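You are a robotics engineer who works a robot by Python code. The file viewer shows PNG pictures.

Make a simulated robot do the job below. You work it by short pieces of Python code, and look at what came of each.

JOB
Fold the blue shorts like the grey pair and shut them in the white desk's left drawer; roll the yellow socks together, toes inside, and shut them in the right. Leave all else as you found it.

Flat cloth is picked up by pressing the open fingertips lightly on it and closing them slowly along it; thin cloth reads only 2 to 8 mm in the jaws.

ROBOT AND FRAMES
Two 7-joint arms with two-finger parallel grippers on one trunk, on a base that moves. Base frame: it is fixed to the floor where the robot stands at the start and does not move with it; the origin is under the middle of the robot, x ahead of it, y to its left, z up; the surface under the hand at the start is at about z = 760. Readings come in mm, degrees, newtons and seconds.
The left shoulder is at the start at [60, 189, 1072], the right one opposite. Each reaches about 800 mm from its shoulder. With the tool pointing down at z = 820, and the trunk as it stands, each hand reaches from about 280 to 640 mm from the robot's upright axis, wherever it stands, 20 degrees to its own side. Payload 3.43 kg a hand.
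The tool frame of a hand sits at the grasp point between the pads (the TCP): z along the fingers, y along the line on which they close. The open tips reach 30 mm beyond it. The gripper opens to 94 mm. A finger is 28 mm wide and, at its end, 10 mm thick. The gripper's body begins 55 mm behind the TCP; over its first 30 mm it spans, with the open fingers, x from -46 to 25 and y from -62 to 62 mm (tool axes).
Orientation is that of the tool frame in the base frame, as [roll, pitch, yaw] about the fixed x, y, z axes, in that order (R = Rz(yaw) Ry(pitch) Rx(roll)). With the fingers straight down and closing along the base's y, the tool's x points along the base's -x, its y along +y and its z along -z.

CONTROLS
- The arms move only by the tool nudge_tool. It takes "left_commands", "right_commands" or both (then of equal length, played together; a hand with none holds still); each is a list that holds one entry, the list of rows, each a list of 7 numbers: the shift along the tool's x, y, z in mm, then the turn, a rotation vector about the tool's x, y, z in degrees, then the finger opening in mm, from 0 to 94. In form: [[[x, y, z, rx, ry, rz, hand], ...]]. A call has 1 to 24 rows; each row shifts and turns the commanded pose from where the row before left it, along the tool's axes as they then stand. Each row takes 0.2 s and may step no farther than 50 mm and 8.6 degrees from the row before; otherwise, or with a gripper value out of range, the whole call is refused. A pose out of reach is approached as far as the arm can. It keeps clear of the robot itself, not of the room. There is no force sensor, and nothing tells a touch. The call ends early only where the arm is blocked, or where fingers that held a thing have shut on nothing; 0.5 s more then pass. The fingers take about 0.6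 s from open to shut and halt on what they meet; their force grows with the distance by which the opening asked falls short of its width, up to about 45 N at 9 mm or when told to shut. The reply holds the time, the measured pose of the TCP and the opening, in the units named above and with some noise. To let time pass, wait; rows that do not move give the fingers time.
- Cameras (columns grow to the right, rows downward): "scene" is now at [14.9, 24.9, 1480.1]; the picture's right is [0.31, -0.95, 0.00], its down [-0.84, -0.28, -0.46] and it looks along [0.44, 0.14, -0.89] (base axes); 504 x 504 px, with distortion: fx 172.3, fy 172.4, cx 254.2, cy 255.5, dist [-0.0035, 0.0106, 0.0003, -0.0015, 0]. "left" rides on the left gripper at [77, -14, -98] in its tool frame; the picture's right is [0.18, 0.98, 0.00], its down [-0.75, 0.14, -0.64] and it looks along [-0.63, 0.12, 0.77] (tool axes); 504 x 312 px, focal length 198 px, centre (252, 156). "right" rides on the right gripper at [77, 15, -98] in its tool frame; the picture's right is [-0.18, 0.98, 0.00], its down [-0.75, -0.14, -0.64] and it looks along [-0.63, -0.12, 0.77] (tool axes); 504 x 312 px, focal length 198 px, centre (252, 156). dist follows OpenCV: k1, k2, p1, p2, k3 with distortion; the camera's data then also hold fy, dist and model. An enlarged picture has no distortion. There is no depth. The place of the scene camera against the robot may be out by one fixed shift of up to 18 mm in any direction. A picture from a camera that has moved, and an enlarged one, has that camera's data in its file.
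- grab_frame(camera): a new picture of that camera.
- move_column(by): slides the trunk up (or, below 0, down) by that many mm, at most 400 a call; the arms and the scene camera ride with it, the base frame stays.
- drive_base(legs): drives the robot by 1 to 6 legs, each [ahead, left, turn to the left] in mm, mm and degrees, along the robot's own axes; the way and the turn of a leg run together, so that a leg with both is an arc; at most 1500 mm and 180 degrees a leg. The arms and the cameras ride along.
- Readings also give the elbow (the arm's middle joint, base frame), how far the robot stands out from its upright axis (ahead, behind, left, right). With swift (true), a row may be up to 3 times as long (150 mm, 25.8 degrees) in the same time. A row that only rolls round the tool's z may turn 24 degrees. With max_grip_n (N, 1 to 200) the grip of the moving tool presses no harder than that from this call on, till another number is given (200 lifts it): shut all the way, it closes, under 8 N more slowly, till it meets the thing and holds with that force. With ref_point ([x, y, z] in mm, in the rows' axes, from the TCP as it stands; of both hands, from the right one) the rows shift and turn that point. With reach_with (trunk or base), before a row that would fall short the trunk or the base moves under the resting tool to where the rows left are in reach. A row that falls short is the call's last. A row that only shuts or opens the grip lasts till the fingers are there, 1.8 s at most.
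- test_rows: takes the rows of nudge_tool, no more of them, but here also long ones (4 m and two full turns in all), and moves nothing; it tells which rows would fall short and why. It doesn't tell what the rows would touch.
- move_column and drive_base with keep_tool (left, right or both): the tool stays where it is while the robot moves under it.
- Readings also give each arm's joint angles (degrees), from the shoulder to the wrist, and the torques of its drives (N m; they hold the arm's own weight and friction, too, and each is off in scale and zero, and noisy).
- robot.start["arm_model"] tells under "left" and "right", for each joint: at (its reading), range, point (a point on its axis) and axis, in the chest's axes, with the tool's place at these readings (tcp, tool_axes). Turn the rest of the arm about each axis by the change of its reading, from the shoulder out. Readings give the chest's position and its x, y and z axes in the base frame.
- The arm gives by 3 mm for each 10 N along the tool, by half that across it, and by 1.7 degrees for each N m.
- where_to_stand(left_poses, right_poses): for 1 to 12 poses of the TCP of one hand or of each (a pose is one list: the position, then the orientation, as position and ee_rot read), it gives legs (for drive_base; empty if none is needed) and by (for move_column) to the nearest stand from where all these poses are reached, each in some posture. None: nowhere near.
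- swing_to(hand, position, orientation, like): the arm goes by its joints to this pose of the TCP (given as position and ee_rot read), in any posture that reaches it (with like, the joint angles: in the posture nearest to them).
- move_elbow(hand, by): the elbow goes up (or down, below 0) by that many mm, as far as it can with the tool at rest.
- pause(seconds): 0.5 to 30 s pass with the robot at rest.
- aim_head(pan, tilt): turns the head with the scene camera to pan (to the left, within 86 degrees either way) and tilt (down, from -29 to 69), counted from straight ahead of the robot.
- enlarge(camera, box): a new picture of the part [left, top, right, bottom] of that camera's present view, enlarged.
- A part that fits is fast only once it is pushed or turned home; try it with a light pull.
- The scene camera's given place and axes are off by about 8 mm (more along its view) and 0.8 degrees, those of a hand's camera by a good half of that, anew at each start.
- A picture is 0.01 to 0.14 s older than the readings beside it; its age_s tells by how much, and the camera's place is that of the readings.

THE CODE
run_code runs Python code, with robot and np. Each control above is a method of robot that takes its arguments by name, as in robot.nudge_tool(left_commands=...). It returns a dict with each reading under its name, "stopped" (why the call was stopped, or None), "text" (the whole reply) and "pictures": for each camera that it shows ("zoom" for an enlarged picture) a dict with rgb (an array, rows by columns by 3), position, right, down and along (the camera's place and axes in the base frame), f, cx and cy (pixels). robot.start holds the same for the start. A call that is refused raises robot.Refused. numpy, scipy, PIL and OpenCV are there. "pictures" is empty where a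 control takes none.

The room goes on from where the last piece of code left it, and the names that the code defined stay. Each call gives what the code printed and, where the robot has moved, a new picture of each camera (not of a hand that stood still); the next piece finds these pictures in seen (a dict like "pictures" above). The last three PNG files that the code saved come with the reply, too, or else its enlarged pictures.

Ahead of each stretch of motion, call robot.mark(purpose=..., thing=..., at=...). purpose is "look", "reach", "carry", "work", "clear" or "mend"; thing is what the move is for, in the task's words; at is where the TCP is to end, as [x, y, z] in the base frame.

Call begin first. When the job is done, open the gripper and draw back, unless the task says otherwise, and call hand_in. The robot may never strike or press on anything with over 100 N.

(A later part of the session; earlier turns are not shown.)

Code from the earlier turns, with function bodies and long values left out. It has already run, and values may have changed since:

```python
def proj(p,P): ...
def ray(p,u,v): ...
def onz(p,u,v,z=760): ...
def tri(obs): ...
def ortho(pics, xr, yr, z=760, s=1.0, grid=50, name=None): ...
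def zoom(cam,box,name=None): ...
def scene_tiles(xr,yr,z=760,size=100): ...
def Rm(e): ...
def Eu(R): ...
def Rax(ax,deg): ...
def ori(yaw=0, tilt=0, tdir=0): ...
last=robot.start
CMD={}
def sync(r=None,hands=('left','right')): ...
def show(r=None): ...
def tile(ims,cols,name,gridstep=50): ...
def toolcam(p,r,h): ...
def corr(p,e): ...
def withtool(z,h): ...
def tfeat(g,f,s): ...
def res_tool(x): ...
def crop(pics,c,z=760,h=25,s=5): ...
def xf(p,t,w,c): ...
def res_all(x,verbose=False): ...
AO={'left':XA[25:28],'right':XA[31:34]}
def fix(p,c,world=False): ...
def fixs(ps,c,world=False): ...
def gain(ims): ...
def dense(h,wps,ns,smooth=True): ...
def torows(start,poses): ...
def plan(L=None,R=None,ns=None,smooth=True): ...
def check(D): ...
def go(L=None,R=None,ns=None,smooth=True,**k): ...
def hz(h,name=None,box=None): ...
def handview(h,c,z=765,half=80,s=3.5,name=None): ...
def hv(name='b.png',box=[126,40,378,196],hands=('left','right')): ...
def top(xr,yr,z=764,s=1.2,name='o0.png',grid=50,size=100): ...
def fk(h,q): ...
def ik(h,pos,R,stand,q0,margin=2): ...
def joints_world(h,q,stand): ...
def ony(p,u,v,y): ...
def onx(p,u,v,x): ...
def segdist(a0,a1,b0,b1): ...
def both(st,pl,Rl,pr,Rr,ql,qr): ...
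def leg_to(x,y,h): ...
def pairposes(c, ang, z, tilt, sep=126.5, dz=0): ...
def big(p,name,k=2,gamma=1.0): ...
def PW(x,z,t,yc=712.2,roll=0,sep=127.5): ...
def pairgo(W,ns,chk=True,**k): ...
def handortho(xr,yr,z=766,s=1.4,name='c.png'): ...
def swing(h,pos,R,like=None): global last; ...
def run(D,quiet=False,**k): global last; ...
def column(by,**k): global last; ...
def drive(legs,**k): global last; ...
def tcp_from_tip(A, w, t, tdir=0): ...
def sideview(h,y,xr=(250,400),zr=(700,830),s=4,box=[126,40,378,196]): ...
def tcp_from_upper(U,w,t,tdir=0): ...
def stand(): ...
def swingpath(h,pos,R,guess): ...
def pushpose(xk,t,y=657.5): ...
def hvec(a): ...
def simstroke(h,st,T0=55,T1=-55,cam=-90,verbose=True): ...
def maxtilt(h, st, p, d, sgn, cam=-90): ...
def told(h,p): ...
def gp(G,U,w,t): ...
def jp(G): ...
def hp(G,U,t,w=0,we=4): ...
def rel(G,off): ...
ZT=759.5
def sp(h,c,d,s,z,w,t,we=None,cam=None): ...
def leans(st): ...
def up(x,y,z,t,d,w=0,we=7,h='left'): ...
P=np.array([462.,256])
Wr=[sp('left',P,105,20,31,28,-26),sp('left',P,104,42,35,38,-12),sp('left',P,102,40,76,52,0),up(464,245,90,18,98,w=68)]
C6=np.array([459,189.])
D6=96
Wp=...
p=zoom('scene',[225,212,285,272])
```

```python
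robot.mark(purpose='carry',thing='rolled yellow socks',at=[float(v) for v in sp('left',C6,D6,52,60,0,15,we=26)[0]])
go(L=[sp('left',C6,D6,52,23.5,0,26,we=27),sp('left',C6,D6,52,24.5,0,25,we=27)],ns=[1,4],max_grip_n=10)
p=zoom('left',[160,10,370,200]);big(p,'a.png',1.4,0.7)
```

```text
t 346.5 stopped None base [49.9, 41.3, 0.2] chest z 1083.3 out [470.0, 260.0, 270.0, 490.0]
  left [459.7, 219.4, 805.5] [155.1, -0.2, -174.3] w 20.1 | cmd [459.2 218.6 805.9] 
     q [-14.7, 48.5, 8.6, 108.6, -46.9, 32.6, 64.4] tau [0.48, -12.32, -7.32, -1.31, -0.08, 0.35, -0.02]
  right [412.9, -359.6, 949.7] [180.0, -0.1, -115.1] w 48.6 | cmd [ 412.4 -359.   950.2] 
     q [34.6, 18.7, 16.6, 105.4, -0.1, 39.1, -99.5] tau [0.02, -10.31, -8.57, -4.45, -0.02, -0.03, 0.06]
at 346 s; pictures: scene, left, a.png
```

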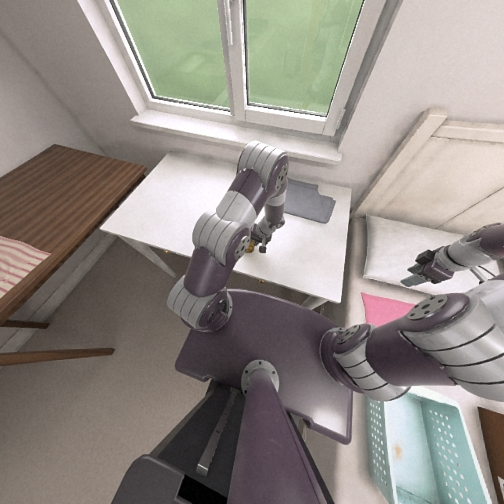

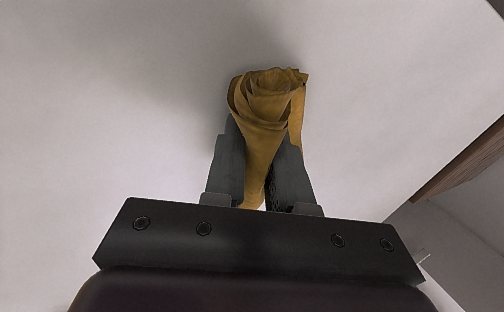

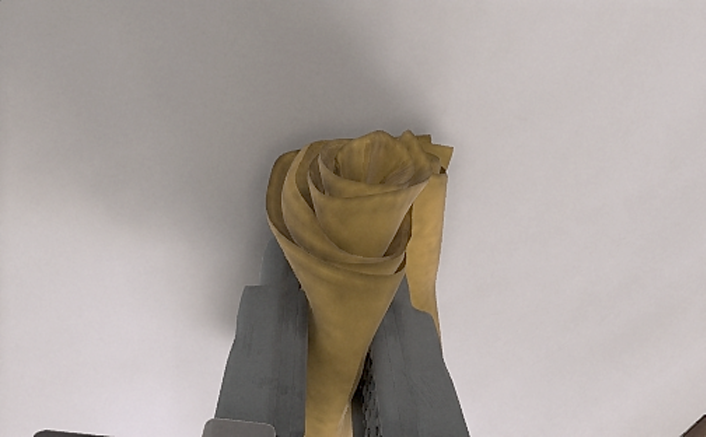

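```python
go(L=[sp('left',C6,D6,52,60,0,20,we=20),up(445,250,135,10,92,we=20)],ns=[3,4])
p=zoom('left',[160,10,370,200]);big(p,'a.png',1.4,0.7)
p=zoom('scene',[225,205,295,275]);big(p,'c.png',1.4,0.8)
pk=fix(zoom('scene',[255,268,285,298]),'scene');big(pk,'b.png',1,1)
for bx in (-368,-300,-260,-220):
  for cz in (1083,1030):
    st=(bx,145,0,cz);print(st)
    q=np.array([-24,83,11,75,28,-55,-6.]);r=[]
    for x in (314,200,74):
        q,e=ik('right',[x,127,691],ori(0,65,0),st,q);r.append((q.round().astype(int).tolist(),round(e,1)))
    print('  R',r)
    q=np.array([-10,60,0,100,-20,33,40.]);r=[]
    for y,z,t in ((330,60,10),(300,-60,20),(270,-90,26)):
        p_,R_,_=up(228,y,z,t,88,we=20);q,e=ik('left',p_,R_,st,q);r.append((q.round().astype(int).tolist(),round(e,1)))
    print('  L',r)
```

```text
t 348.3 stopped None base [49.8, 41.3, 0.2] chest z 1083.3 out [450.0, 260.0, 260.0, 490.0]
  left [448.6, 238.8, 922.0] [169.8, 0.1, -177.8] w 20.1 | cmd [448.5 237.6 922.7] 
     q [-4.3, 28.0, 1.0, 122.6, -19.9, 30.9, 23.9] tau [-0.54, -10.13, -7.66, -3.02, -0.18, 0.15, 0.07]
  right [412.6, -359.2, 949.9] [180.0, -0.1, -115.1] w 48.6 | cmd [ 412.4 -359.   950.2] 
     q [34.5, 18.8, 16.6, 105.4, -0.1, 39.2, -99.4] tau [-0.66, -10.37, -8.39, -4.74, -0.09, -0.07, 0.11]
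(-368, 145, 0, 1083)
  R [([-21, 99, 0, 52, 32, -39, -16], np.float64(0.0)), ([-28, 84, 14, 78, 29, -61, -2], np.float64(0.0)), ([-41, 78, 26, 93, 38, -77, 11], np.float64(0.0))]
  L [([-5, 71, -12, 70, -12, 53, 11], np.float64(0.9)), ([-13, 92, -12, 54, -25, 53, 26], np.float64(3.8)), ([-18, 97, -12, 50, -31, 53, 35], np.float64(19.5))]
(-368, 145, 0, 1030)
  R [([-21, 87, 3, 64, 30, -41, -14], np.float64(0.0)), ([-28, 73, 16, 87, 29, -62, -2], np.float64(0.0)), ([-41, 67, 27, 103, 38, -78, 11], np.float64(0.0))]
  L [([-5, 63, -12, 75, -12, 53, 10], np.float64(11.0)), ([-13, 82, -12, 62, -25, 53, 26], np.float64(5.3)), ([-18, 88, -12, 59, -31, 53, 35], np.float64(18.4))]
(-300, 145, 0, 1083)
  R [([-25, 88, 9, 70, 28, -54, -7], np.float64(0.0)), ([-34, 80, 21, 87, 32, -71, 4], np.float64(0.0)), ([-53, 77, 30, 98, 47, -81, 20], np.float64(0.0))]
  L [([-6, 57, -6, 91, -16, 39, 17], np.float64(0.0)), ([-14, 77, -4, 77, -32, 39, 39], np.float64(0.0)), ([-20, 86, -5, 66, -34, 47, 45], np.float64(0.0))]
(-300, 145, 0, 1030)
  R [([-25, 77, 11, 79, 28, -54, -6], np.float64(0.0)), ([-34, 69, 22, 97, 32, -71, 4], np.float64(0.0)), ([-53, 67, 31, 107, 47, -81, 20], np.float64(0.0))]
  L [([-6, 52, -8, 93, -14, 45, 14], np.float64(0.0)), ([-14, 69, -4, 83, -30, 42, 37], np.float64(0.0)), ([-20, 77, -5, 74, -34, 48, 44], np.float64(0.0))]
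(-260, 145, 0, 1083)
  R [([-28, 84, 14, 77, 29, -60, -3], np.float64(0.0)), ([-39, 78, 24, 91, 36, -76, 9], np.float64(0.0)), ([-63, 78, 32, 99, 55, -80, 26], np.float64(0.0))]
  L [([-7, 51, -4, 102, -19, 33, 21], np.float64(0.0)), ([-16, 71, 0, 87, -38, 33, 48], np.float64(0.0)), ([-22, 80, -1, 77, -39, 40, 54], np.float64(0.0))]
(-260, 145, 0, 1030)
  R [([-28, 74, 15, 86, 29, -61, -3], np.float64(0.0)), ([-39, 68, 25, 101, 36, -76, 9], np.float64(0.0)), ([-63, 67, 33, 109, 55, -81, 27], np.float64(0.0))]
  L [([-7, 45, -6, 104, -16, 39, 17], np.float64(0.0)), ([-16, 63, -1, 93, -35, 35, 44], np.float64(0.0)), ([-22, 71, -1, 85, -38, 42, 52], np.float64(0.0))]
(-220, 145, 0, 1083)
  R [([-31, 81, 18, 83, 30, -67, 1], np.float64(0.0)), ([-45, 78, 27, 95, 40, -79, 14], np.float64(0.0)), ([-75, 78, 33, 100, 64, -76, 31], np.float64(0.0))]
  L [([-7, 46, -1, 111, -22, 27, 26], np.float64(0.0)), ([-17, 65, 6, 95, -46, 27, 59], np.float64(0.0)), ([-24, 74, 5, 86, -45, 35, 63], np.float64(0.0))]
(-220, 145, 0, 1030)
  R [([-31, 71, 19, 92, 30, -67, 1], np.float64(0.0)), ([-45, 67, 28, 105, 40, -79, 14], np.float64(0.0)), ([-75, 67, 35, 110, 64, -77, 32], np.float64(0.0))]
  L [([-7, 40, -4, 113, -18, 34, 21], np.float64(0.0)), ([-17, 57, 4, 101, -41, 30, 53], np.float64(0.0)), ([-24, 65, 3, 93, -43, 37, 61], np.float64(0.0))]
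at 349 s; pictures: scene, left, a.png, c.png, b.png
```

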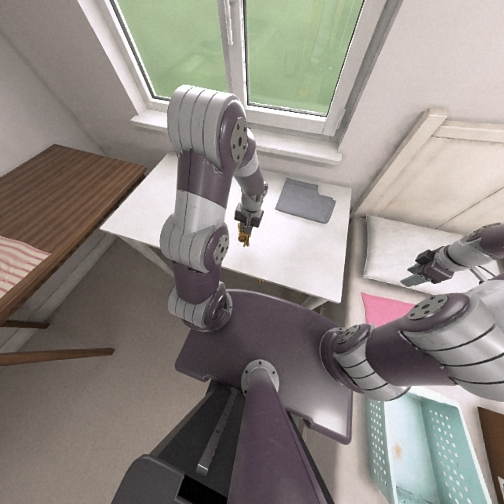

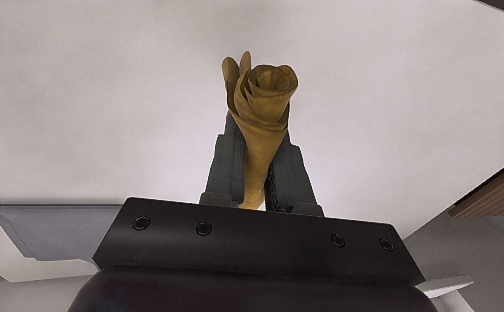

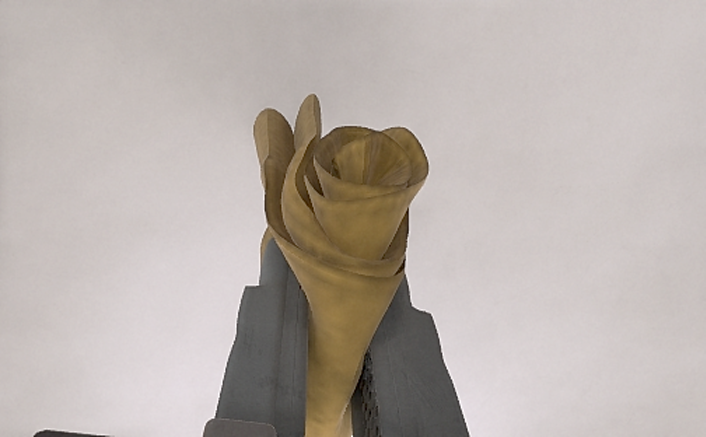

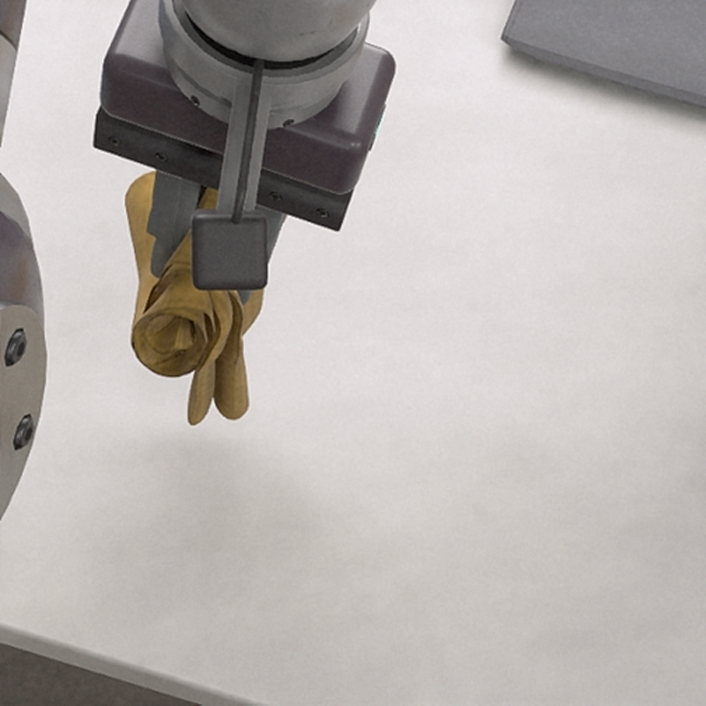

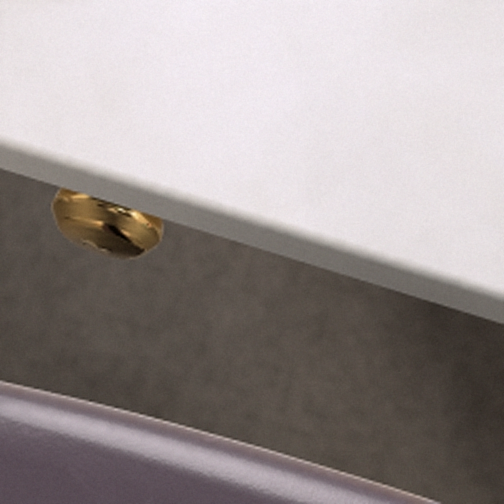

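```python
print(onz(pk,107,222,685))
robot.mark(purpose='carry',thing='rolled yellow socks',at=[99,342,922])
drive([leg_to(-300,145,0)])
pk2=fix(zoom('scene',[262,195,332,265]),'scene');big(pk2,'b.png',2,1)
q=swingpath('right',[245,127,720],ori(0,65,0),[-24,83,11,75,28,-55,-6])
```

```text
[328.31 131.8  685.  ]
t 351.5 stopped None base [-301.2, 147.1, -0.4] chest z 1083.3 out [450.0, 260.0, 270.0, 490.0]
  left [103.5, 341.4, 921.7] [170.1, 0.0, -178.5] w 20.1 | cmd [103.5 341.4 921.7] 
     q [-4.1, 28.0, 0.9, 122.6, -19.4, 30.8, 22.8] tau [-0.12, -10.36, -7.73, -3.26, -0.07, 0.17, -0.02]
  right [65.2, -256.6, 948.9] [179.9, -0.1, -115.4] w 48.6 | cmd [  65.2 -256.6  948.9] 
     q [34.5, 18.8, 16.6, 105.3, -0.1, 39.2, -99.4] tau [-0.4, -10.16, -8.77, -4.56, -0.09, 0.04, 0.13]
q [-30.  76.  17.  86.  29. -65.  -0.] 0.0
[  62. -255.  951.] [  62. -255.  921.]
[ 151. -212.  901.] [ 156. -213.  872.]
[ 220. -150.  855.] [ 231. -152.  827.]
[265. -78. 812.] [281. -81. 787.]
[284.  -4. 774.] [304.  -6. 752.]
[276.  66. 743.] [300.  65. 725.]
[245. 127. 720.] [272. 127. 707.]
at 352 s; pictures: scene, right, left, b.png
```

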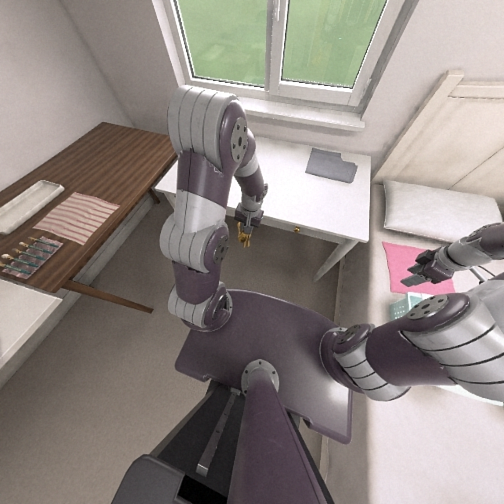

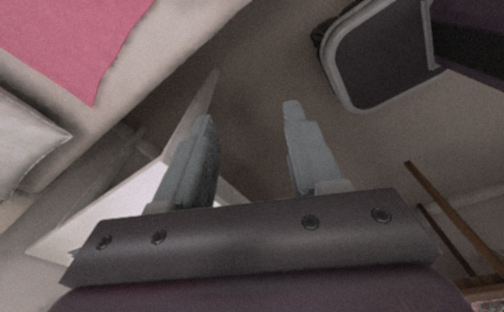

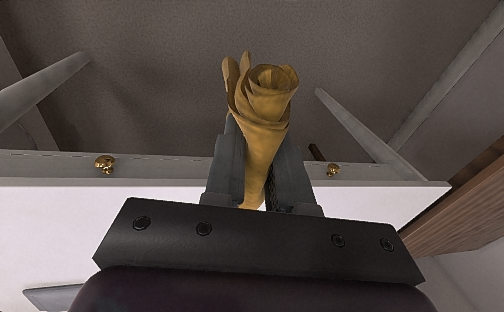

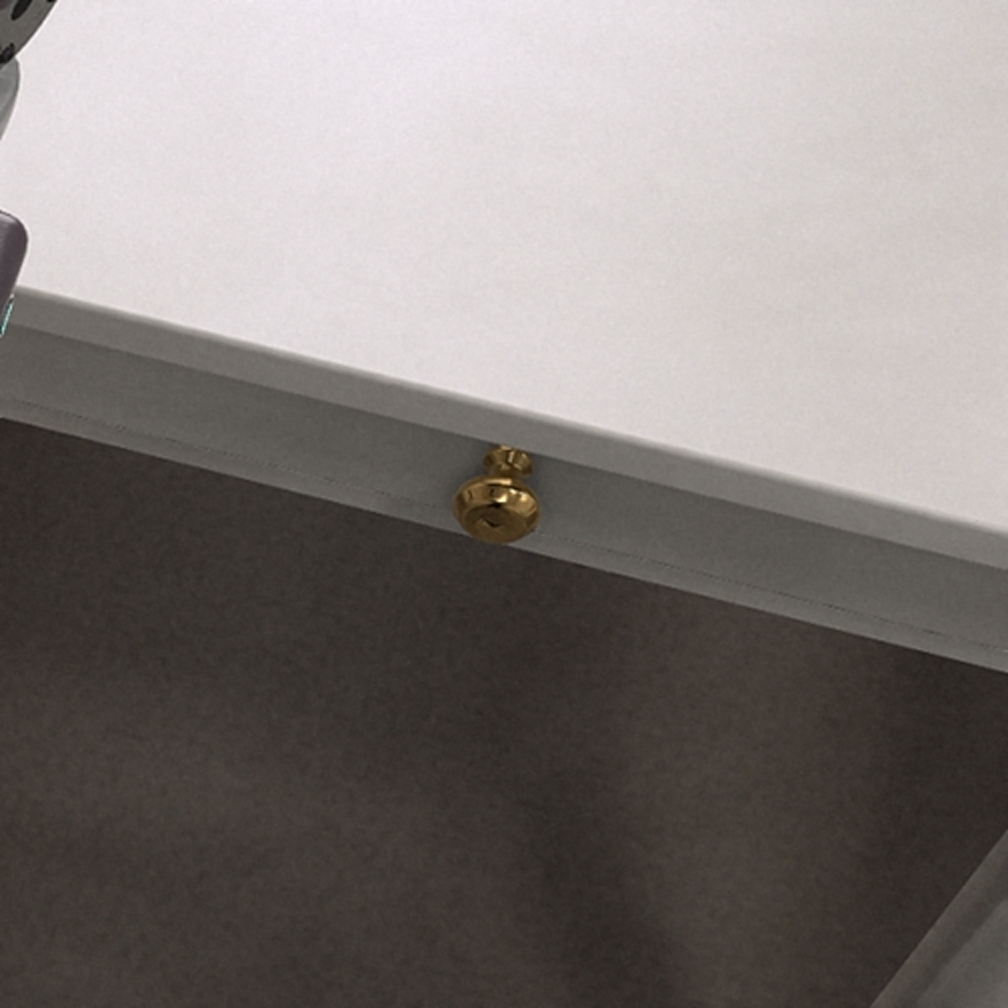

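```python
print(tri([(pk,107,221),(pk2,247.8,255)]), onz(pk2,247.8,255,685))
q=swingpath('right',[190,132,725],ori(0,65,0),[-34,80,21,87,32,-71,4])
robot.mark(purpose='reach',thing="white desk's right drawer",at=[314,132,691])
swing('right',[190,130,725],ori(0,65,0),like=q)
pr=robot.grab_frame(camera='right')['pictures']['right'];pz=zoom('right',[176,60,328,200]);big(pz,'a.png',1.6,0.7)
```

```text
(array([328.72, 131.95, 684.72]), [np.float64(0.04144718194206004), np.float64(0.04144718194212159)]) [328.52 132.01 685.  ]
q [-36.  73.  22.  94.  34. -72.   5.] 0.0
[  62. -255.  951.] [  62. -255.  921.]
[ 147. -201.  897.] [ 153. -203.  868.]
[ 208. -132.  848.] [ 219. -134.  820.]
[242. -57. 804.] [257. -59. 779.]
[248.  16. 768.] [268.  13. 745.]
[229.  80. 741.] [253.  78. 723.]
[190. 132. 725.] [217. 132. 712.]
t 354.2 stopped None base [-301.1, 147.1, -0.4] chest z 1083.0 out [520.0, 260.0, 270.0, 280.0]
  left [102.1, 342.8, 922.2] [170.2, 0.1, -178.5] w 20.1 | cmd [103.5 341.4 921.7] 
     q [-4.1, 26.3, 3.8, 121.2, -19.2, 31.0, 22.6] tau [0.04, -10.7, -7.4, -2.64, -0.11, 0.07, 0.0]
  right [189.6, 130.4, 724.8] [-180.0, 64.8, 179.7] w 48.6 | cmd [189.6 130.4 724.8] 
     q [-36.0, 72.4, 21.6, 94.8, 34.0, -72.1, 5.5] tau [-0.44, -13.44, -6.22, -1.88, 0.0, -1.17, 0.06]
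at 354 s; pictures: scene, right, a.png
```

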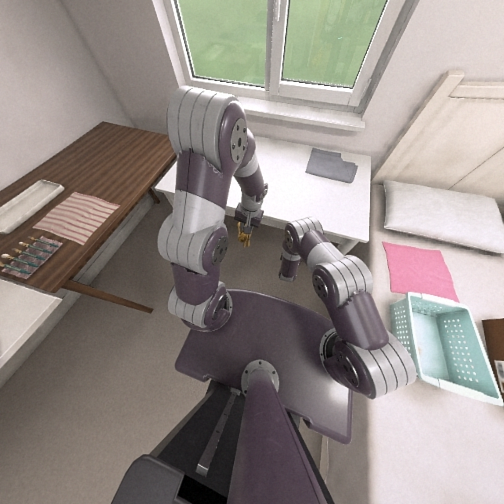

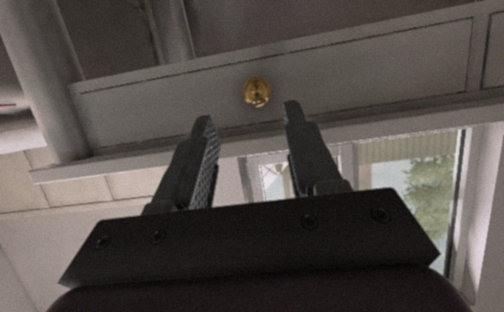

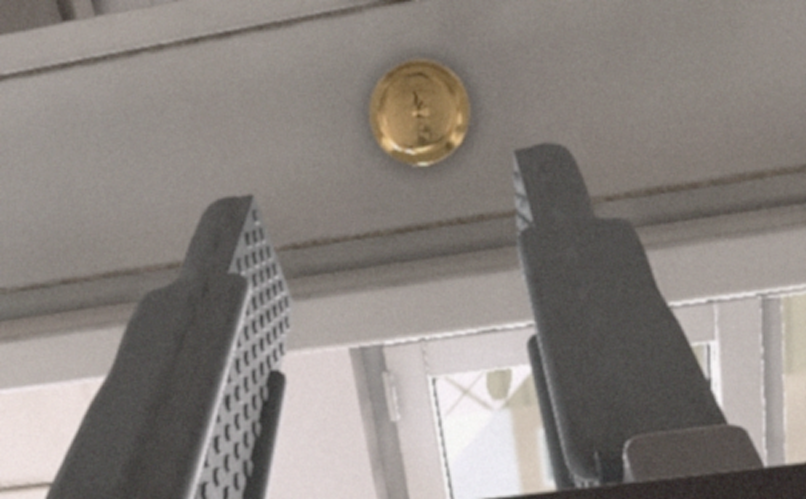

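```python
k=onx(fix(pz,'right'),420/1.6,112/1.6,326);print(k)
ky=float(np.clip(k[1],127,134))
robot.mark(purpose='reach',thing="white desk's right drawer",at=[314,ky,691])
go(R=[([275,ky,698],ori(0,65,0),50),([314,ky,691],ori(0,65,0),48)],ns=[3,3])
p=zoom('right',[176,60,328,200]);big(p,'a.png',1.4,0.7)
```

```text
[326.   133.33 684.7 ]
t 355.7 stopped None base [-301.1, 147.1, -0.4] chest z 1083.0 out [650.0, 260.0, 270.0, 280.0]
  left [102.1, 342.7, 922.2] [170.2, 0.1, -178.5] w 20.1 | cmd [103.5 341.4 921.7] 
     q [-4.1, 26.2, 3.8, 121.3, -19.2, 30.9, 22.6] tau [-0.07, -10.31, -7.39, -3.06, -0.13, 0.12, 0.0]
  right [314.6, 133.5, 691.1] [-179.7, 65.3, -179.5] w 48.6 | cmd [314.  133.3 691. ] 
     q [-26.0, 87.9, 9.9, 68.7, 29.3, -53.5, -7.3] tau [-0.11, -16.88, -8.15, -3.1, -0.23, -1.12, 0.12]
at 356 s; pictures: scene, right, a.png
```

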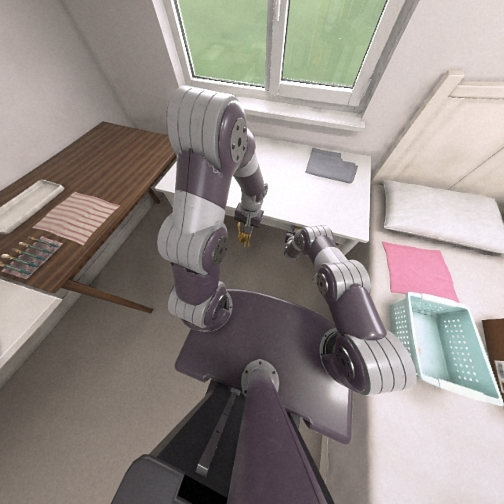

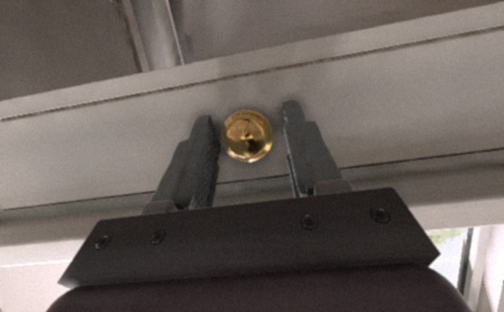

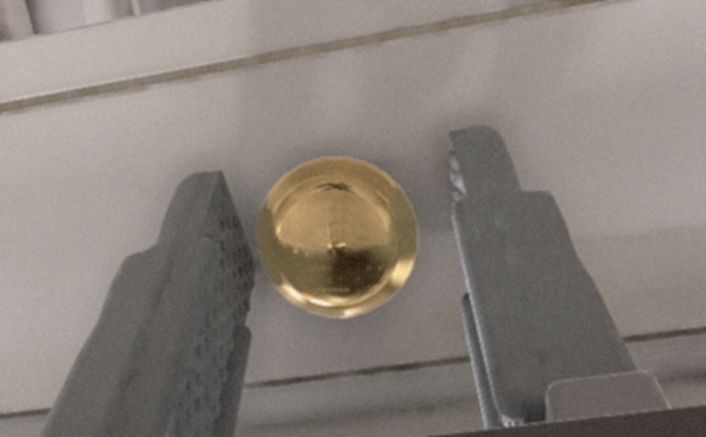

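```python
k=onx(fix(p,'right'),338/1.4,237/1.4,326);print(k)
ky=float(np.clip(k[1],130,135))
robot.mark(purpose='work',thing="white desk's right drawer",at=[74,ky,691])
go(R=[([314,ky,691],None,0)],ns=[1],max_grip_n=25)
assert 27<last['right_opening']<38 if 'right_opening' in last else True
go(R=[([300,ky,691],None,0),([90,ky,691],None,0),([74,ky,691],None,0)],ns=[2,8,2])
top((60,420),(-160,460),z=650,s=1.6,name='a.png')
```

```text
[326.   132.25 684.88]
t 356.8 stopped None base [-301.1, 147.0, -0.5] chest z 1083.0 out [650.0, 260.0, 270.0, 280.0]
  left [102.1, 342.3, 922.3] [170.2, 0.1, -178.5] w 20.1 | cmd [103.5 341.4 921.7] 
     q [-4.1, 26.2, 3.8, 121.3, -19.2, 31.0, 22.6] tau [-0.15, -10.36, -7.59, -3.09, -0.13, 0.1, 0.02]
  right [314.7, 131.9, 691.3] [-179.6, 65.2, -179.5] w 34.3 | cmd [314.  132.3 691. ] 
     q [-25.9, 87.8, 10.0, 68.9, 29.2, -53.4, -7.3] tau [-0.45, -16.85, -7.93, -3.15, -0.43, -0.99, 0.11]
t 359.6 stopped None base [-301.1, 147.1, -0.4] chest z 1083.3 out [450.0, 260.0, 270.0, 280.0]
  left [102.1, 343.6, 922.1] [170.3, 0.1, -178.5] w 20.1 | cmd [103.5 341.4 921.7] 
     q [-4.1, 26.5, 3.6, 121.3, -19.3, 30.9, 22.7] tau [-0.2, -10.16, -7.37, -3.23, -0.15, 0.08, 0.03]
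  right [75.6, 133.1, 691.9] [179.1, 65.5, 179.1] w 34.3 | cmd [ 74.  132.3 691. ] 
     q [-54.1, 78.0, 28.6, 97.6, 48.0, -81.1, 20.0] tau [0.19, -9.27, -2.19, 1.86, 0.51, -0.29, -0.24]
at 360 s; pictures: scene, right, a.png
```

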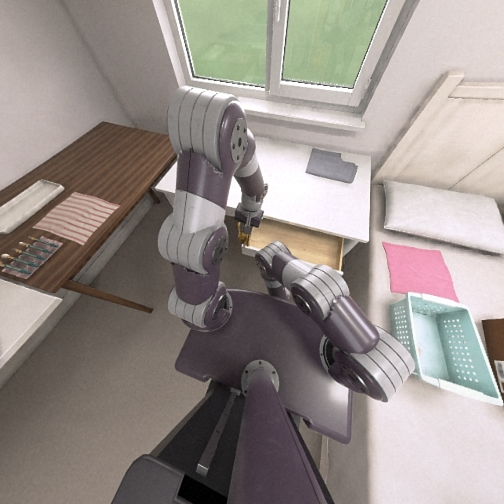

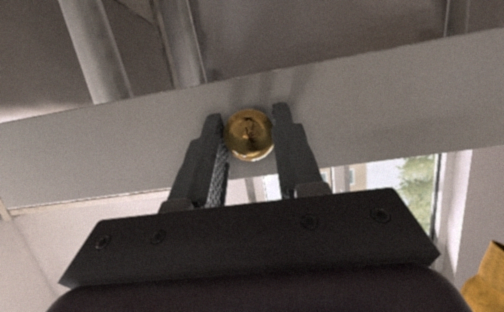

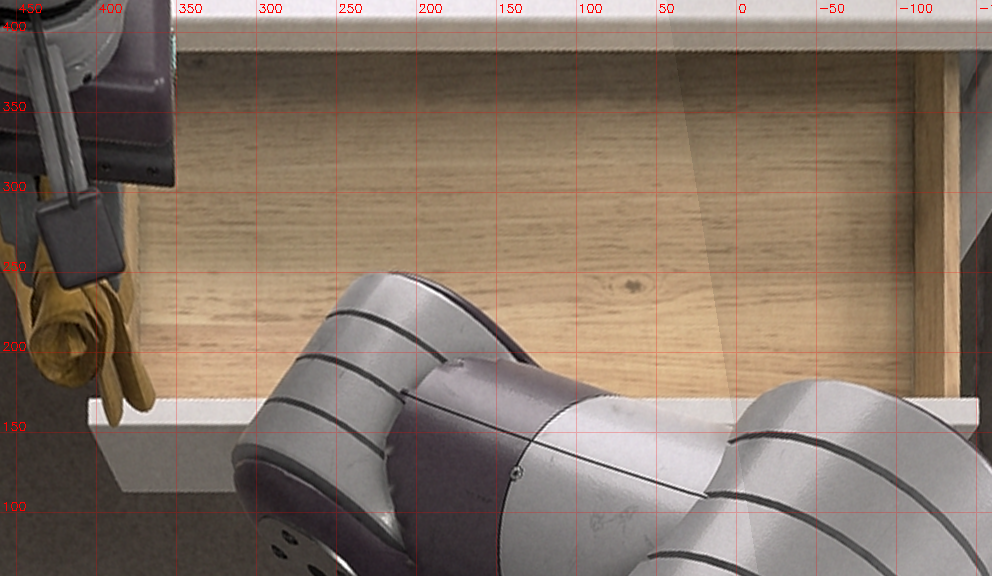

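```python
pl=fix(zoom('left',[200,30,320,150]),'left',True);big(pl,'a.png',1.5,0.7)
pss=fix(zoom('scene',[229,218,263,252]),'scene');big(pss,'b.png',1.5,0.7)
print(last['left_elbow'] if 'left_elbow' in last else [k for k in last.keys()])
st=stand();JR=joints_world('right',np.array(last['right_joint angles']),st);print(np.round(JR))
q=np.array(last['left_joint angles'])
for y,z,t in ((325,60,10),(315,-35,15),(265,-91,26)):
    p_,R_,_=up(228,y,z,t,88,we=20);q,e=ik('left',p_,R_,st,q);print(np.round(joints_world('left',q,st)[[3,5,-1]]).tolist(),q.round(),round(e,1))
```

```text
[-58.9, 319.9, 1345.9]
[[-242.  -43.  984.]
 [-242.  -43. 1084.]
 [-150.   82. 1117.]
 [ -66.  197. 1038.]
 [ -68.  194.  945.]
 [-112.  133.  777.]
 [ -48.  133.  749.]
 [  75.  133.  693.]]
[[37.0, 301.0, 1242.0], [229.0, 277.0, 1050.0], [230.0, 313.0, 848.0]] [ -7.  55.  -2.  89. -16.  40.  17.] 0.0
[[64.0, 278.0, 1165.0], [229.0, 247.0, 949.0], [230.0, 300.0, 751.0]] [-10.  69.   1.  80. -26.  36.  31.] 0.0
[[59.0, 220.0, 1081.0], [227.0, 156.0, 876.0], [230.0, 246.0, 691.0]] [-21.  85.  -1.  63. -34.  48.  45.] 0.0
at 360 s; pictures: a.png, b.png
```

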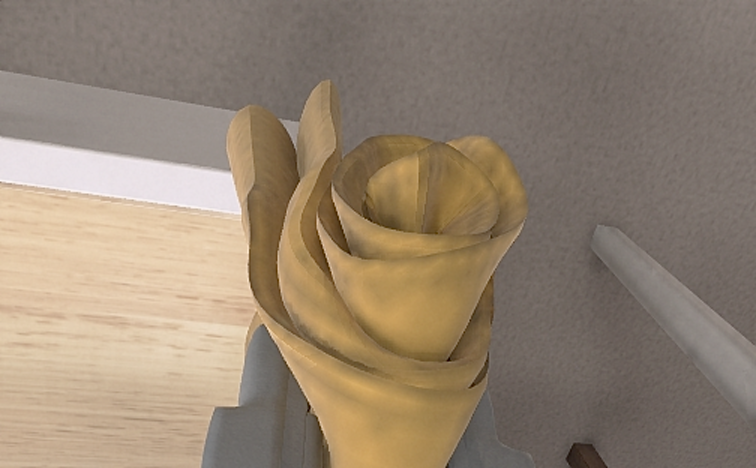

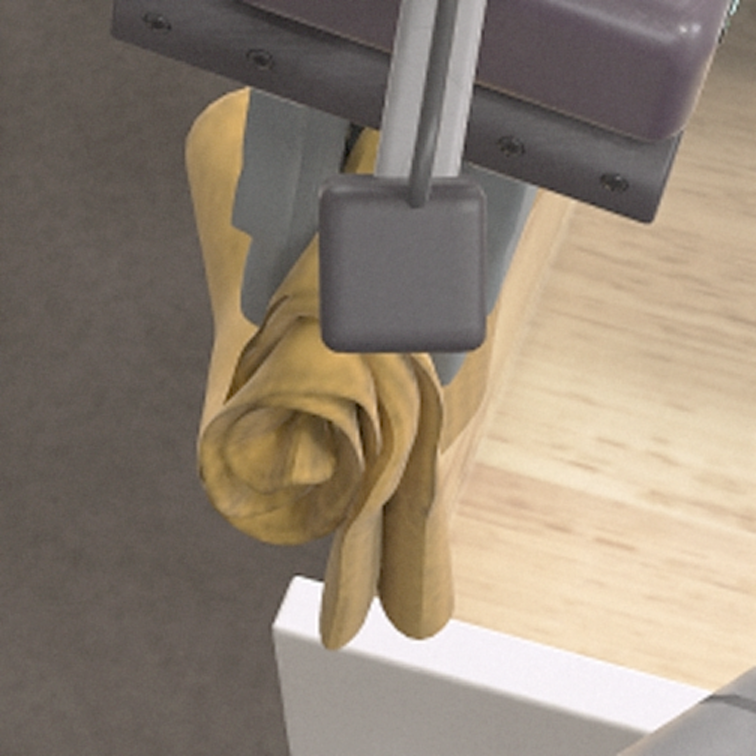

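```python
for a,b in (((250,105),(420,638)),((327,80),(335,648)),((470,136),(270,545))):
    print(tri([(pl,a[0]/1.5,a[1]/1.5),(pss,b[0]/1.5,b[1]/1.5)]))
print(last['left_position']+AO['left'])
```

```text
(array([ 64.94, 326.29, 833.02]), [np.float64(0.7896947355710294), np.float64(0.7896947355709933)])
(array([ 57.64, 341.77, 832.61]), [np.float64(0.5512957793117571), np.float64(0.5512957793116162)])
(array([ 49.1 , 351.84, 885.09]), [np.float64(3.9374030908020248), np.float64(3.9374030908018924)])
[ 99.1  340.97 921.36]
at 360 s; pictures: none, as the robot has not moved
```

```python
ZF=648-ZT
def dn(y,h,t,w=0,x=228,d=90): return up(x,y,ZF+h,t,d,w=w,we=20)
Wd=[dn(322,200,8,x=215),dn(320,110,8),dn(318,63,9),dn(300,55,13),dn(276,41,19),dn(252,22,24)]
D=plan(L=Wd,ns=[4,3,3,2,2,3]);check(D)
q=np.array(last['left_joint angles'])
def segd(a,b,c,d):
    s=np.linspace(0,1,25)[:,None];A=a+(b-a)*s;B=c+(d-c)*s
    return np.linalg.norm(A[:,None]-B[None],axis=2).min()
for p_,R_,_ in Wd:
    q,e=ik('left',p_,R_,st,q);J=joints_world('left',q,st)
    print(q.round(),J[3].round(),min(segd(J[i],J[i+1],JR[j],JR[j+1]) for i in range(1,7) for j in range(1,7)).round())
```

```text
left 17 max step 42.2 3.0
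left hand would fall short: row 17 (row 17: the arm would meet the other arm; short by 10.0 mm and 2.0 degrees; the last pose is in reach with the trunk moved by -50.0 mm; with reach_with the robot looks for a place from which the rows are in reach)
[ -6.  50.  -2.  93. -12.  41.  16.] [  21.  305. 1267.] 195.0
[ -6.  63.   0.  84. -14.  34.  18.] [  57.  300. 1199.] 172.0
[ -7.  69.   1.  80. -17.  32.  22.] [  68.  295. 1160.] 156.0
[-11.  72.   1.  77. -22.  35.  30.] [  68.  273. 1146.] 141.0
[-16.  78.   0.  70. -28.  41.  39.] [  65.  243. 1119.] 114.0
[-21.  85.  -2.  61. -30.  49.  44.] [  59.  218. 1081.] 84.0
at 360 s; pictures: scene
```

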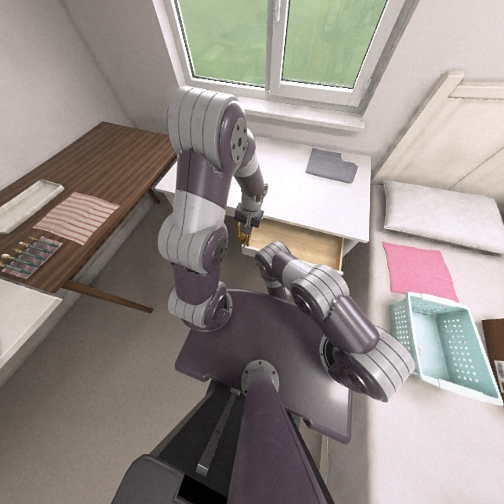

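```python
Wd=[dn(322,200,8,x=215),dn(320,110,7),dn(318,63,8),dn(300,55,10),dn(278,41,13),dn(256,21,15)]
robot.mark(purpose='carry',thing='rolled yellow socks',at=[float(v) for v in Wd[-1][0]])
go(L=Wd[:4],ns=[4,3,3,2])
p=zoom('left',[180,20,340,170]);big(p,'a.png',1.5,0.7)
p=zoom('scene',[245,215,305,275]);big(p,'b.png',1.3,0.8)
```

```text
t 362.3 stopped None base [-301.1, 147.1, -0.4] chest z 1083.3 out [580.0, 260.0, 270.0, 280.0]
  left [230.0, 289.1, 731.4] [170.2, 0.2, -179.9] w 20.1 | cmd [231.  287.6 731.2] 
     q [-9.4, 69.2, 3.8, 77.7, -18.6, 32.1, 25.9] tau [0.02, -16.39, -9.04, -3.03, -0.15, 0.0, 0.05]
  right [74.8, 132.9, 691.7] [179.2, 65.4, 179.4] w 34.3 | cmd [ 74.  132.3 691. ] 
     q [-54.3, 77.9, 28.7, 97.8, 47.9, -81.1, 20.1] tau [1.1, -9.8, -2.49, 1.59, 0.58, -0.55, -0.06]
at 362 s; pictures: scene, left, a.png, b.png
```

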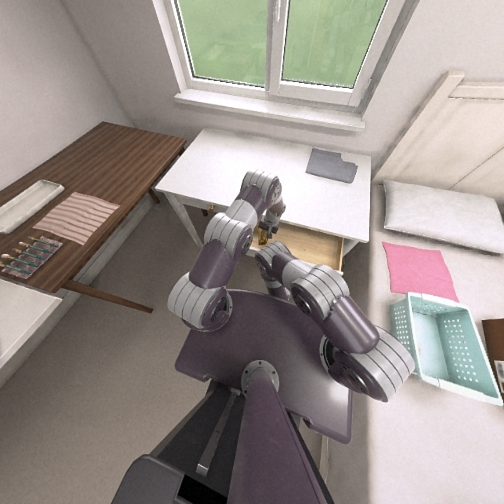

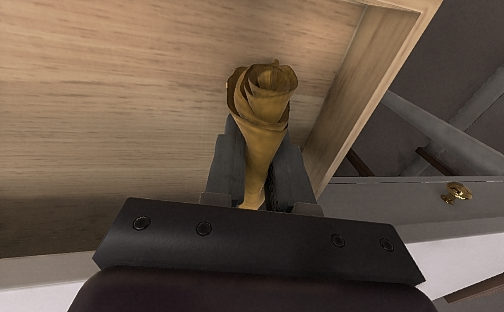

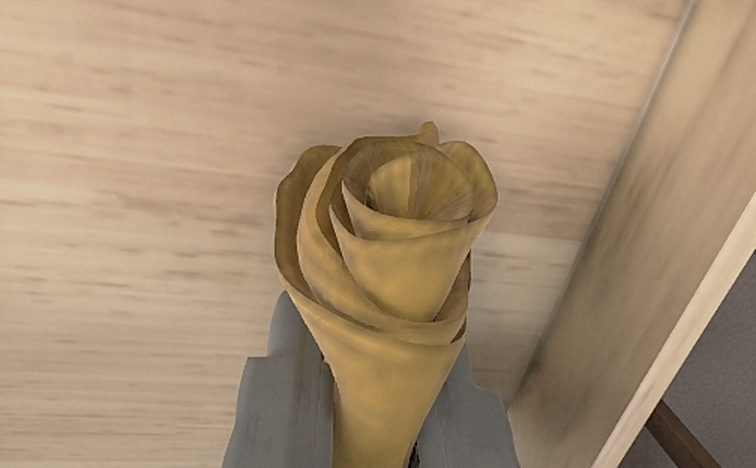

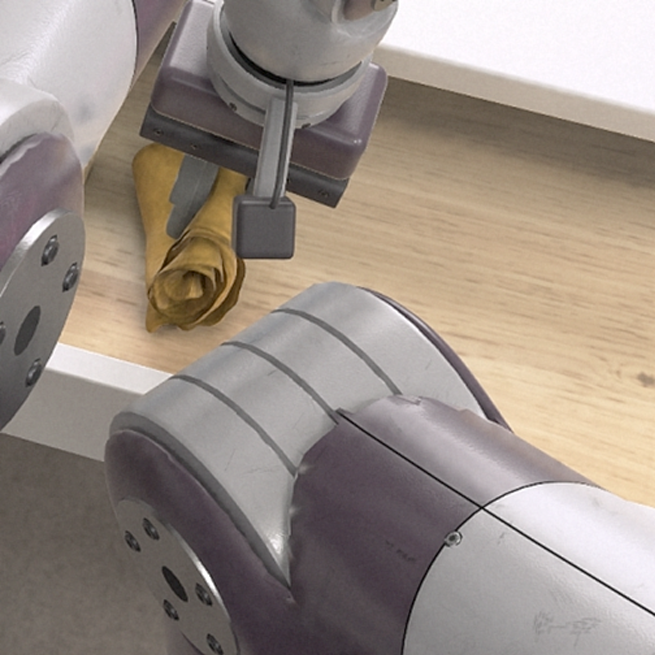

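```python
go(L=Wd[4:],ns=[2,3])
p=zoom('left',[180,20,340,170]);big(p,'a.png',1.5,0.7)
p=zoom('scene',[250,215,310,275]);big(p,'b.png',1.3,0.8)
```

```text
OFF stopped in row 5 (right hand): the arm was blocked; the commanded pose is now the measured one
t 364.5 stopped stopped in row 5 (right hand): the arm was blocked; the commanded pose is now the measured one base [-301.1, 147.1, -0.4] chest z 1083.3 out [580.0, 260.0, 270.0, 280.0]
  left [230.7, 249.4, 703.4] [165.6, 0.2, -179.7] w 20.1 | cmd [231.  241.2 695.8] 
     q [-15.9, 76.3, 3.0, 69.5, -23.3, 37.4, 36.0] tau [-0.36, -12.57, -9.64, -2.78, -0.08, -0.07, -0.01]
  right [74.7, 132.9, 691.7] [179.3, 65.5, 179.6] w 34.3 | cmd [ 74.  132.3 691. ] 
     q [-54.2, 78.0, 28.7, 97.8, 47.8, -81.3, 20.1] tau [-5.89, -16.95, -6.04, 1.66, 1.12, -0.28, -0.04]
Traceback (most recent call last):
  File "code151", line 2, in <module>
    go(L=Wd[4:],ns=[2,3])
    ~~^^^^^^^^^^^^^^^^^^^
  File "code14", line 45, in go
    def go(L=None,R=None,ns=None,smooth=True,**k): return run(plan(L,R,ns,smooth),**k)
                                                          ~~~^^^^^^^^^^^^^^^^^^^^^^^^^
  File "code53", line 18, in run
    print('OFF',last['stopped']); show(); sync(hands=tuple(D)); raise RuntimeError('motion ended off its aim')
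                                                                ^^^^^^^^^^^^^^^^^^^^^^^^^^^^^^^^^^^^^^^^^^^^^^
RuntimeError: motion ended off its aim
at 364 s; pictures: scene, left
```

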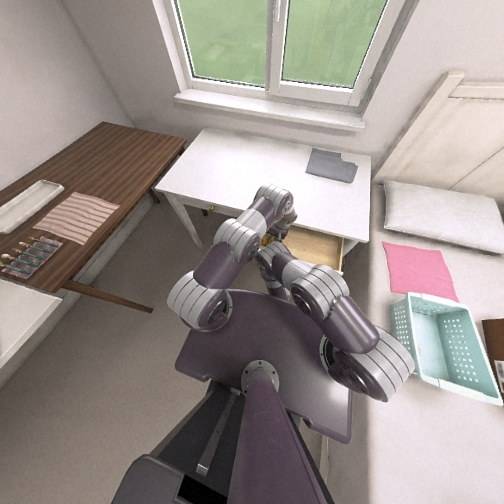

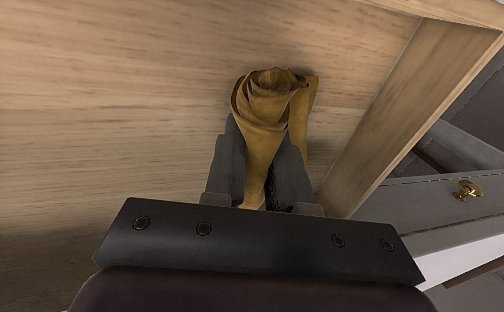

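```python
st=stand();JR=joints_world('right',np.array(last['right_joint angles']),st)
def clr(q):
    J=joints_world('left',q,st);return J[3].round(),min(segd(J[i],J[i+1],JR[j],JR[j+1]) for i in range(1,7) for j in range(1,7)).round()
q0=np.array(last['left_joint angles']);print(clr(q0),CMD['left'][0],CMD['right'][0])
for y,h,t in ((268,30,4),(266,22,0),(266,16,0),(266,16,-5),(275,16,-8),(300,55,10)):
    p_,R_,_=dn(y,h,t);q,e=ik('left',p_,R_,st,q0);print(y,h,t,q.round(),clr(q))
p=zoom('scene',[225,215,305,295]);big(p,'b.png',1.5,0.8)
p=zoom('left',[180,20,340,170]);big(p,'a.png',1.5,0.7)
```

```text
(array([  65.,  246., 1117.]), np.float64(117.0)) [230.7 249.4 703.4] [ 74.   132.25 691.  ]
268 30 4 [-11.  74.   4.  73.  -8.  31.  18.] (array([  70.,  275., 1130.]), np.float64(137.0))
266 22 0 [-9. 74.  5. 73.  0. 29.  9.] (array([  72.,  284., 1125.]), np.float64(140.0))
266 16 0 [-9. 75.  5. 72.  0. 29.  9.] (array([  73.,  284., 1120.]), np.float64(138.0))
266 16 -5 [-6. 74.  7. 71. 11. 28. -3.] (array([  73.,  298., 1121.]), np.float64(146.0))
275 16 -8 [ -4.  72.   9.  70.  17.  29. -11.] (array([  74.,  312., 1121.]), np.float64(155.0))
300 55 10 [-10.  70.   4.  76. -18.  33.  25.] (array([  68.,  281., 1149.]), np.float64(147.0))
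at 364 s; pictures: b.png, a.png
```

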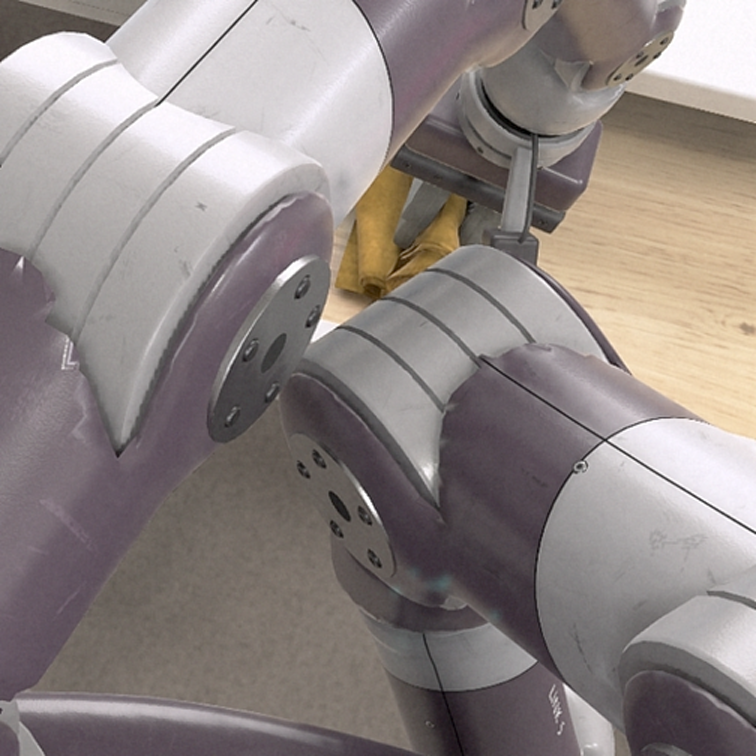

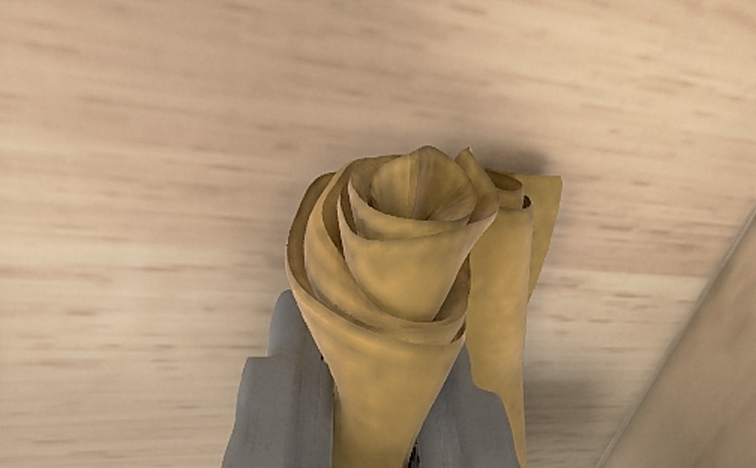

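```python
robot.mark(purpose='mend',thing='rolled yellow socks',at=[float(v) for v in dn(274,20,-8)[0]])
go(L=[dn(268,28,2),dn(274,20,-8)],ns=[3,3])
print(clr(np.array(last['left_joint angles'])))
p=zoom('left',[180,20,340,170]);big(p,'a.png',1.5,0.7)
p=zoom('scene',[235,215,305,285]);big(p,'b.png',1.4,0.8)
```

```text
t 366.0 stopped None base [-301.1, 147.1, -0.4] chest z 1083.6 out [580.0, 260.0, 270.0, 280.0]
  left [231.5, 270.1, 702.1] [-171.8, 0.4, 179.9] w 20.1 | cmd [231.  270.9 699.5] 
     q [-3.9, 72.6, 5.3, 74.8, 17.8, 27.4, -11.7] tau [0.96, -13.04, -7.31, -2.39, -0.03, -0.22, -0.02]
  right [74.6, 132.9, 691.7] [179.2, 65.4, 179.6] w 34.3 | cmd [ 74.  132.3 691. ] 
     q [-54.1, 78.0, 28.7, 97.8, 47.6, -81.2, 20.0] tau [-0.9, -12.2, -4.34, 0.78, 0.72, -1.09, 0.01]
(array([  74.,  311., 1131.]), np.float64(155.0))
at 366 s; pictures: scene, left, a.png, b.png
```

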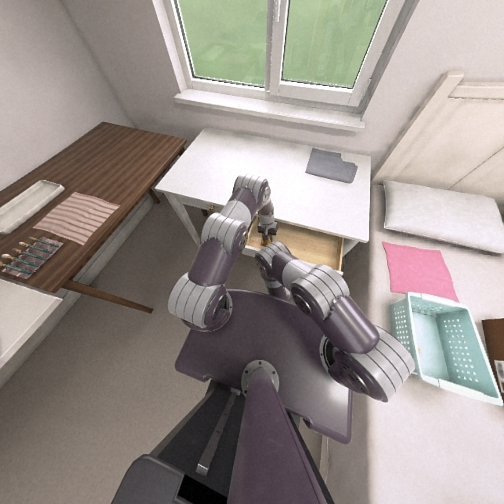

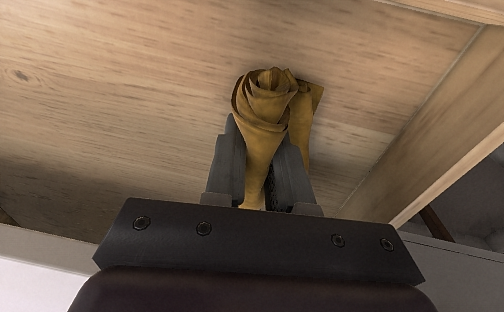

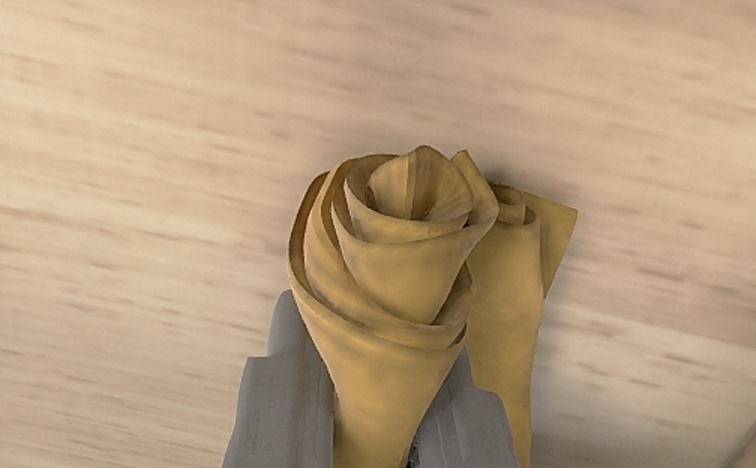

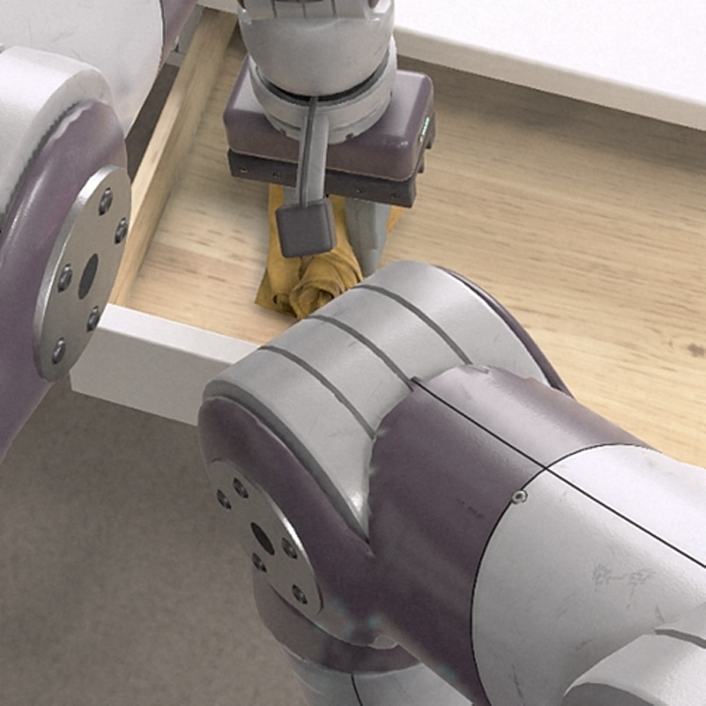

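```python
Wr=[dn(284,27,-5,w=34),dn(308,33,-2,w=64),dn(314,100,0,w=72),dn(350,210,0,w=72,x=205)]
robot.mark(purpose='clear',thing='rolled yellow socks',at=[float(v) for v in Wr[-1][0]])
go(L=Wr,ns=[2,3,3,4])
pl=fix(zoom('left',[110,0,290,150]),'left',True);big(pl,'a.png',1.7,0.7)
pss=fix(zoom('scene',[250,222,290,262]),'scene');big(pss,'b.png',1.5,0.8)
```

```text
t 369.1 stopped None base [-301.1, 147.1, -0.4] chest z 1083.5 out [550.0, 260.0, 270.0, 280.0]
  left [207.9, 316.7, 887.9] [-179.9, 0.1, 179.9] w 72.1 | cmd [208.  316.6 888.4] 
     q [-1.9, 43.3, 3.4, 94.5, 0.0, 38.6, 2.2] tau [0.09, -13.19, -9.35, -3.82, -0.12, 0.06, 0.07]
  right [74.6, 132.9, 691.7] [179.3, 65.5, 179.6] w 34.3 | cmd [ 74.  132.3 691. ] 
     q [-54.2, 78.0, 28.7, 97.8, 47.7, -81.3, 20.1] tau [-0.68, -12.7, -4.25, 0.37, 0.4, -1.16, 0.07]
at 369 s; pictures: scene, left, a.png, b.png
```

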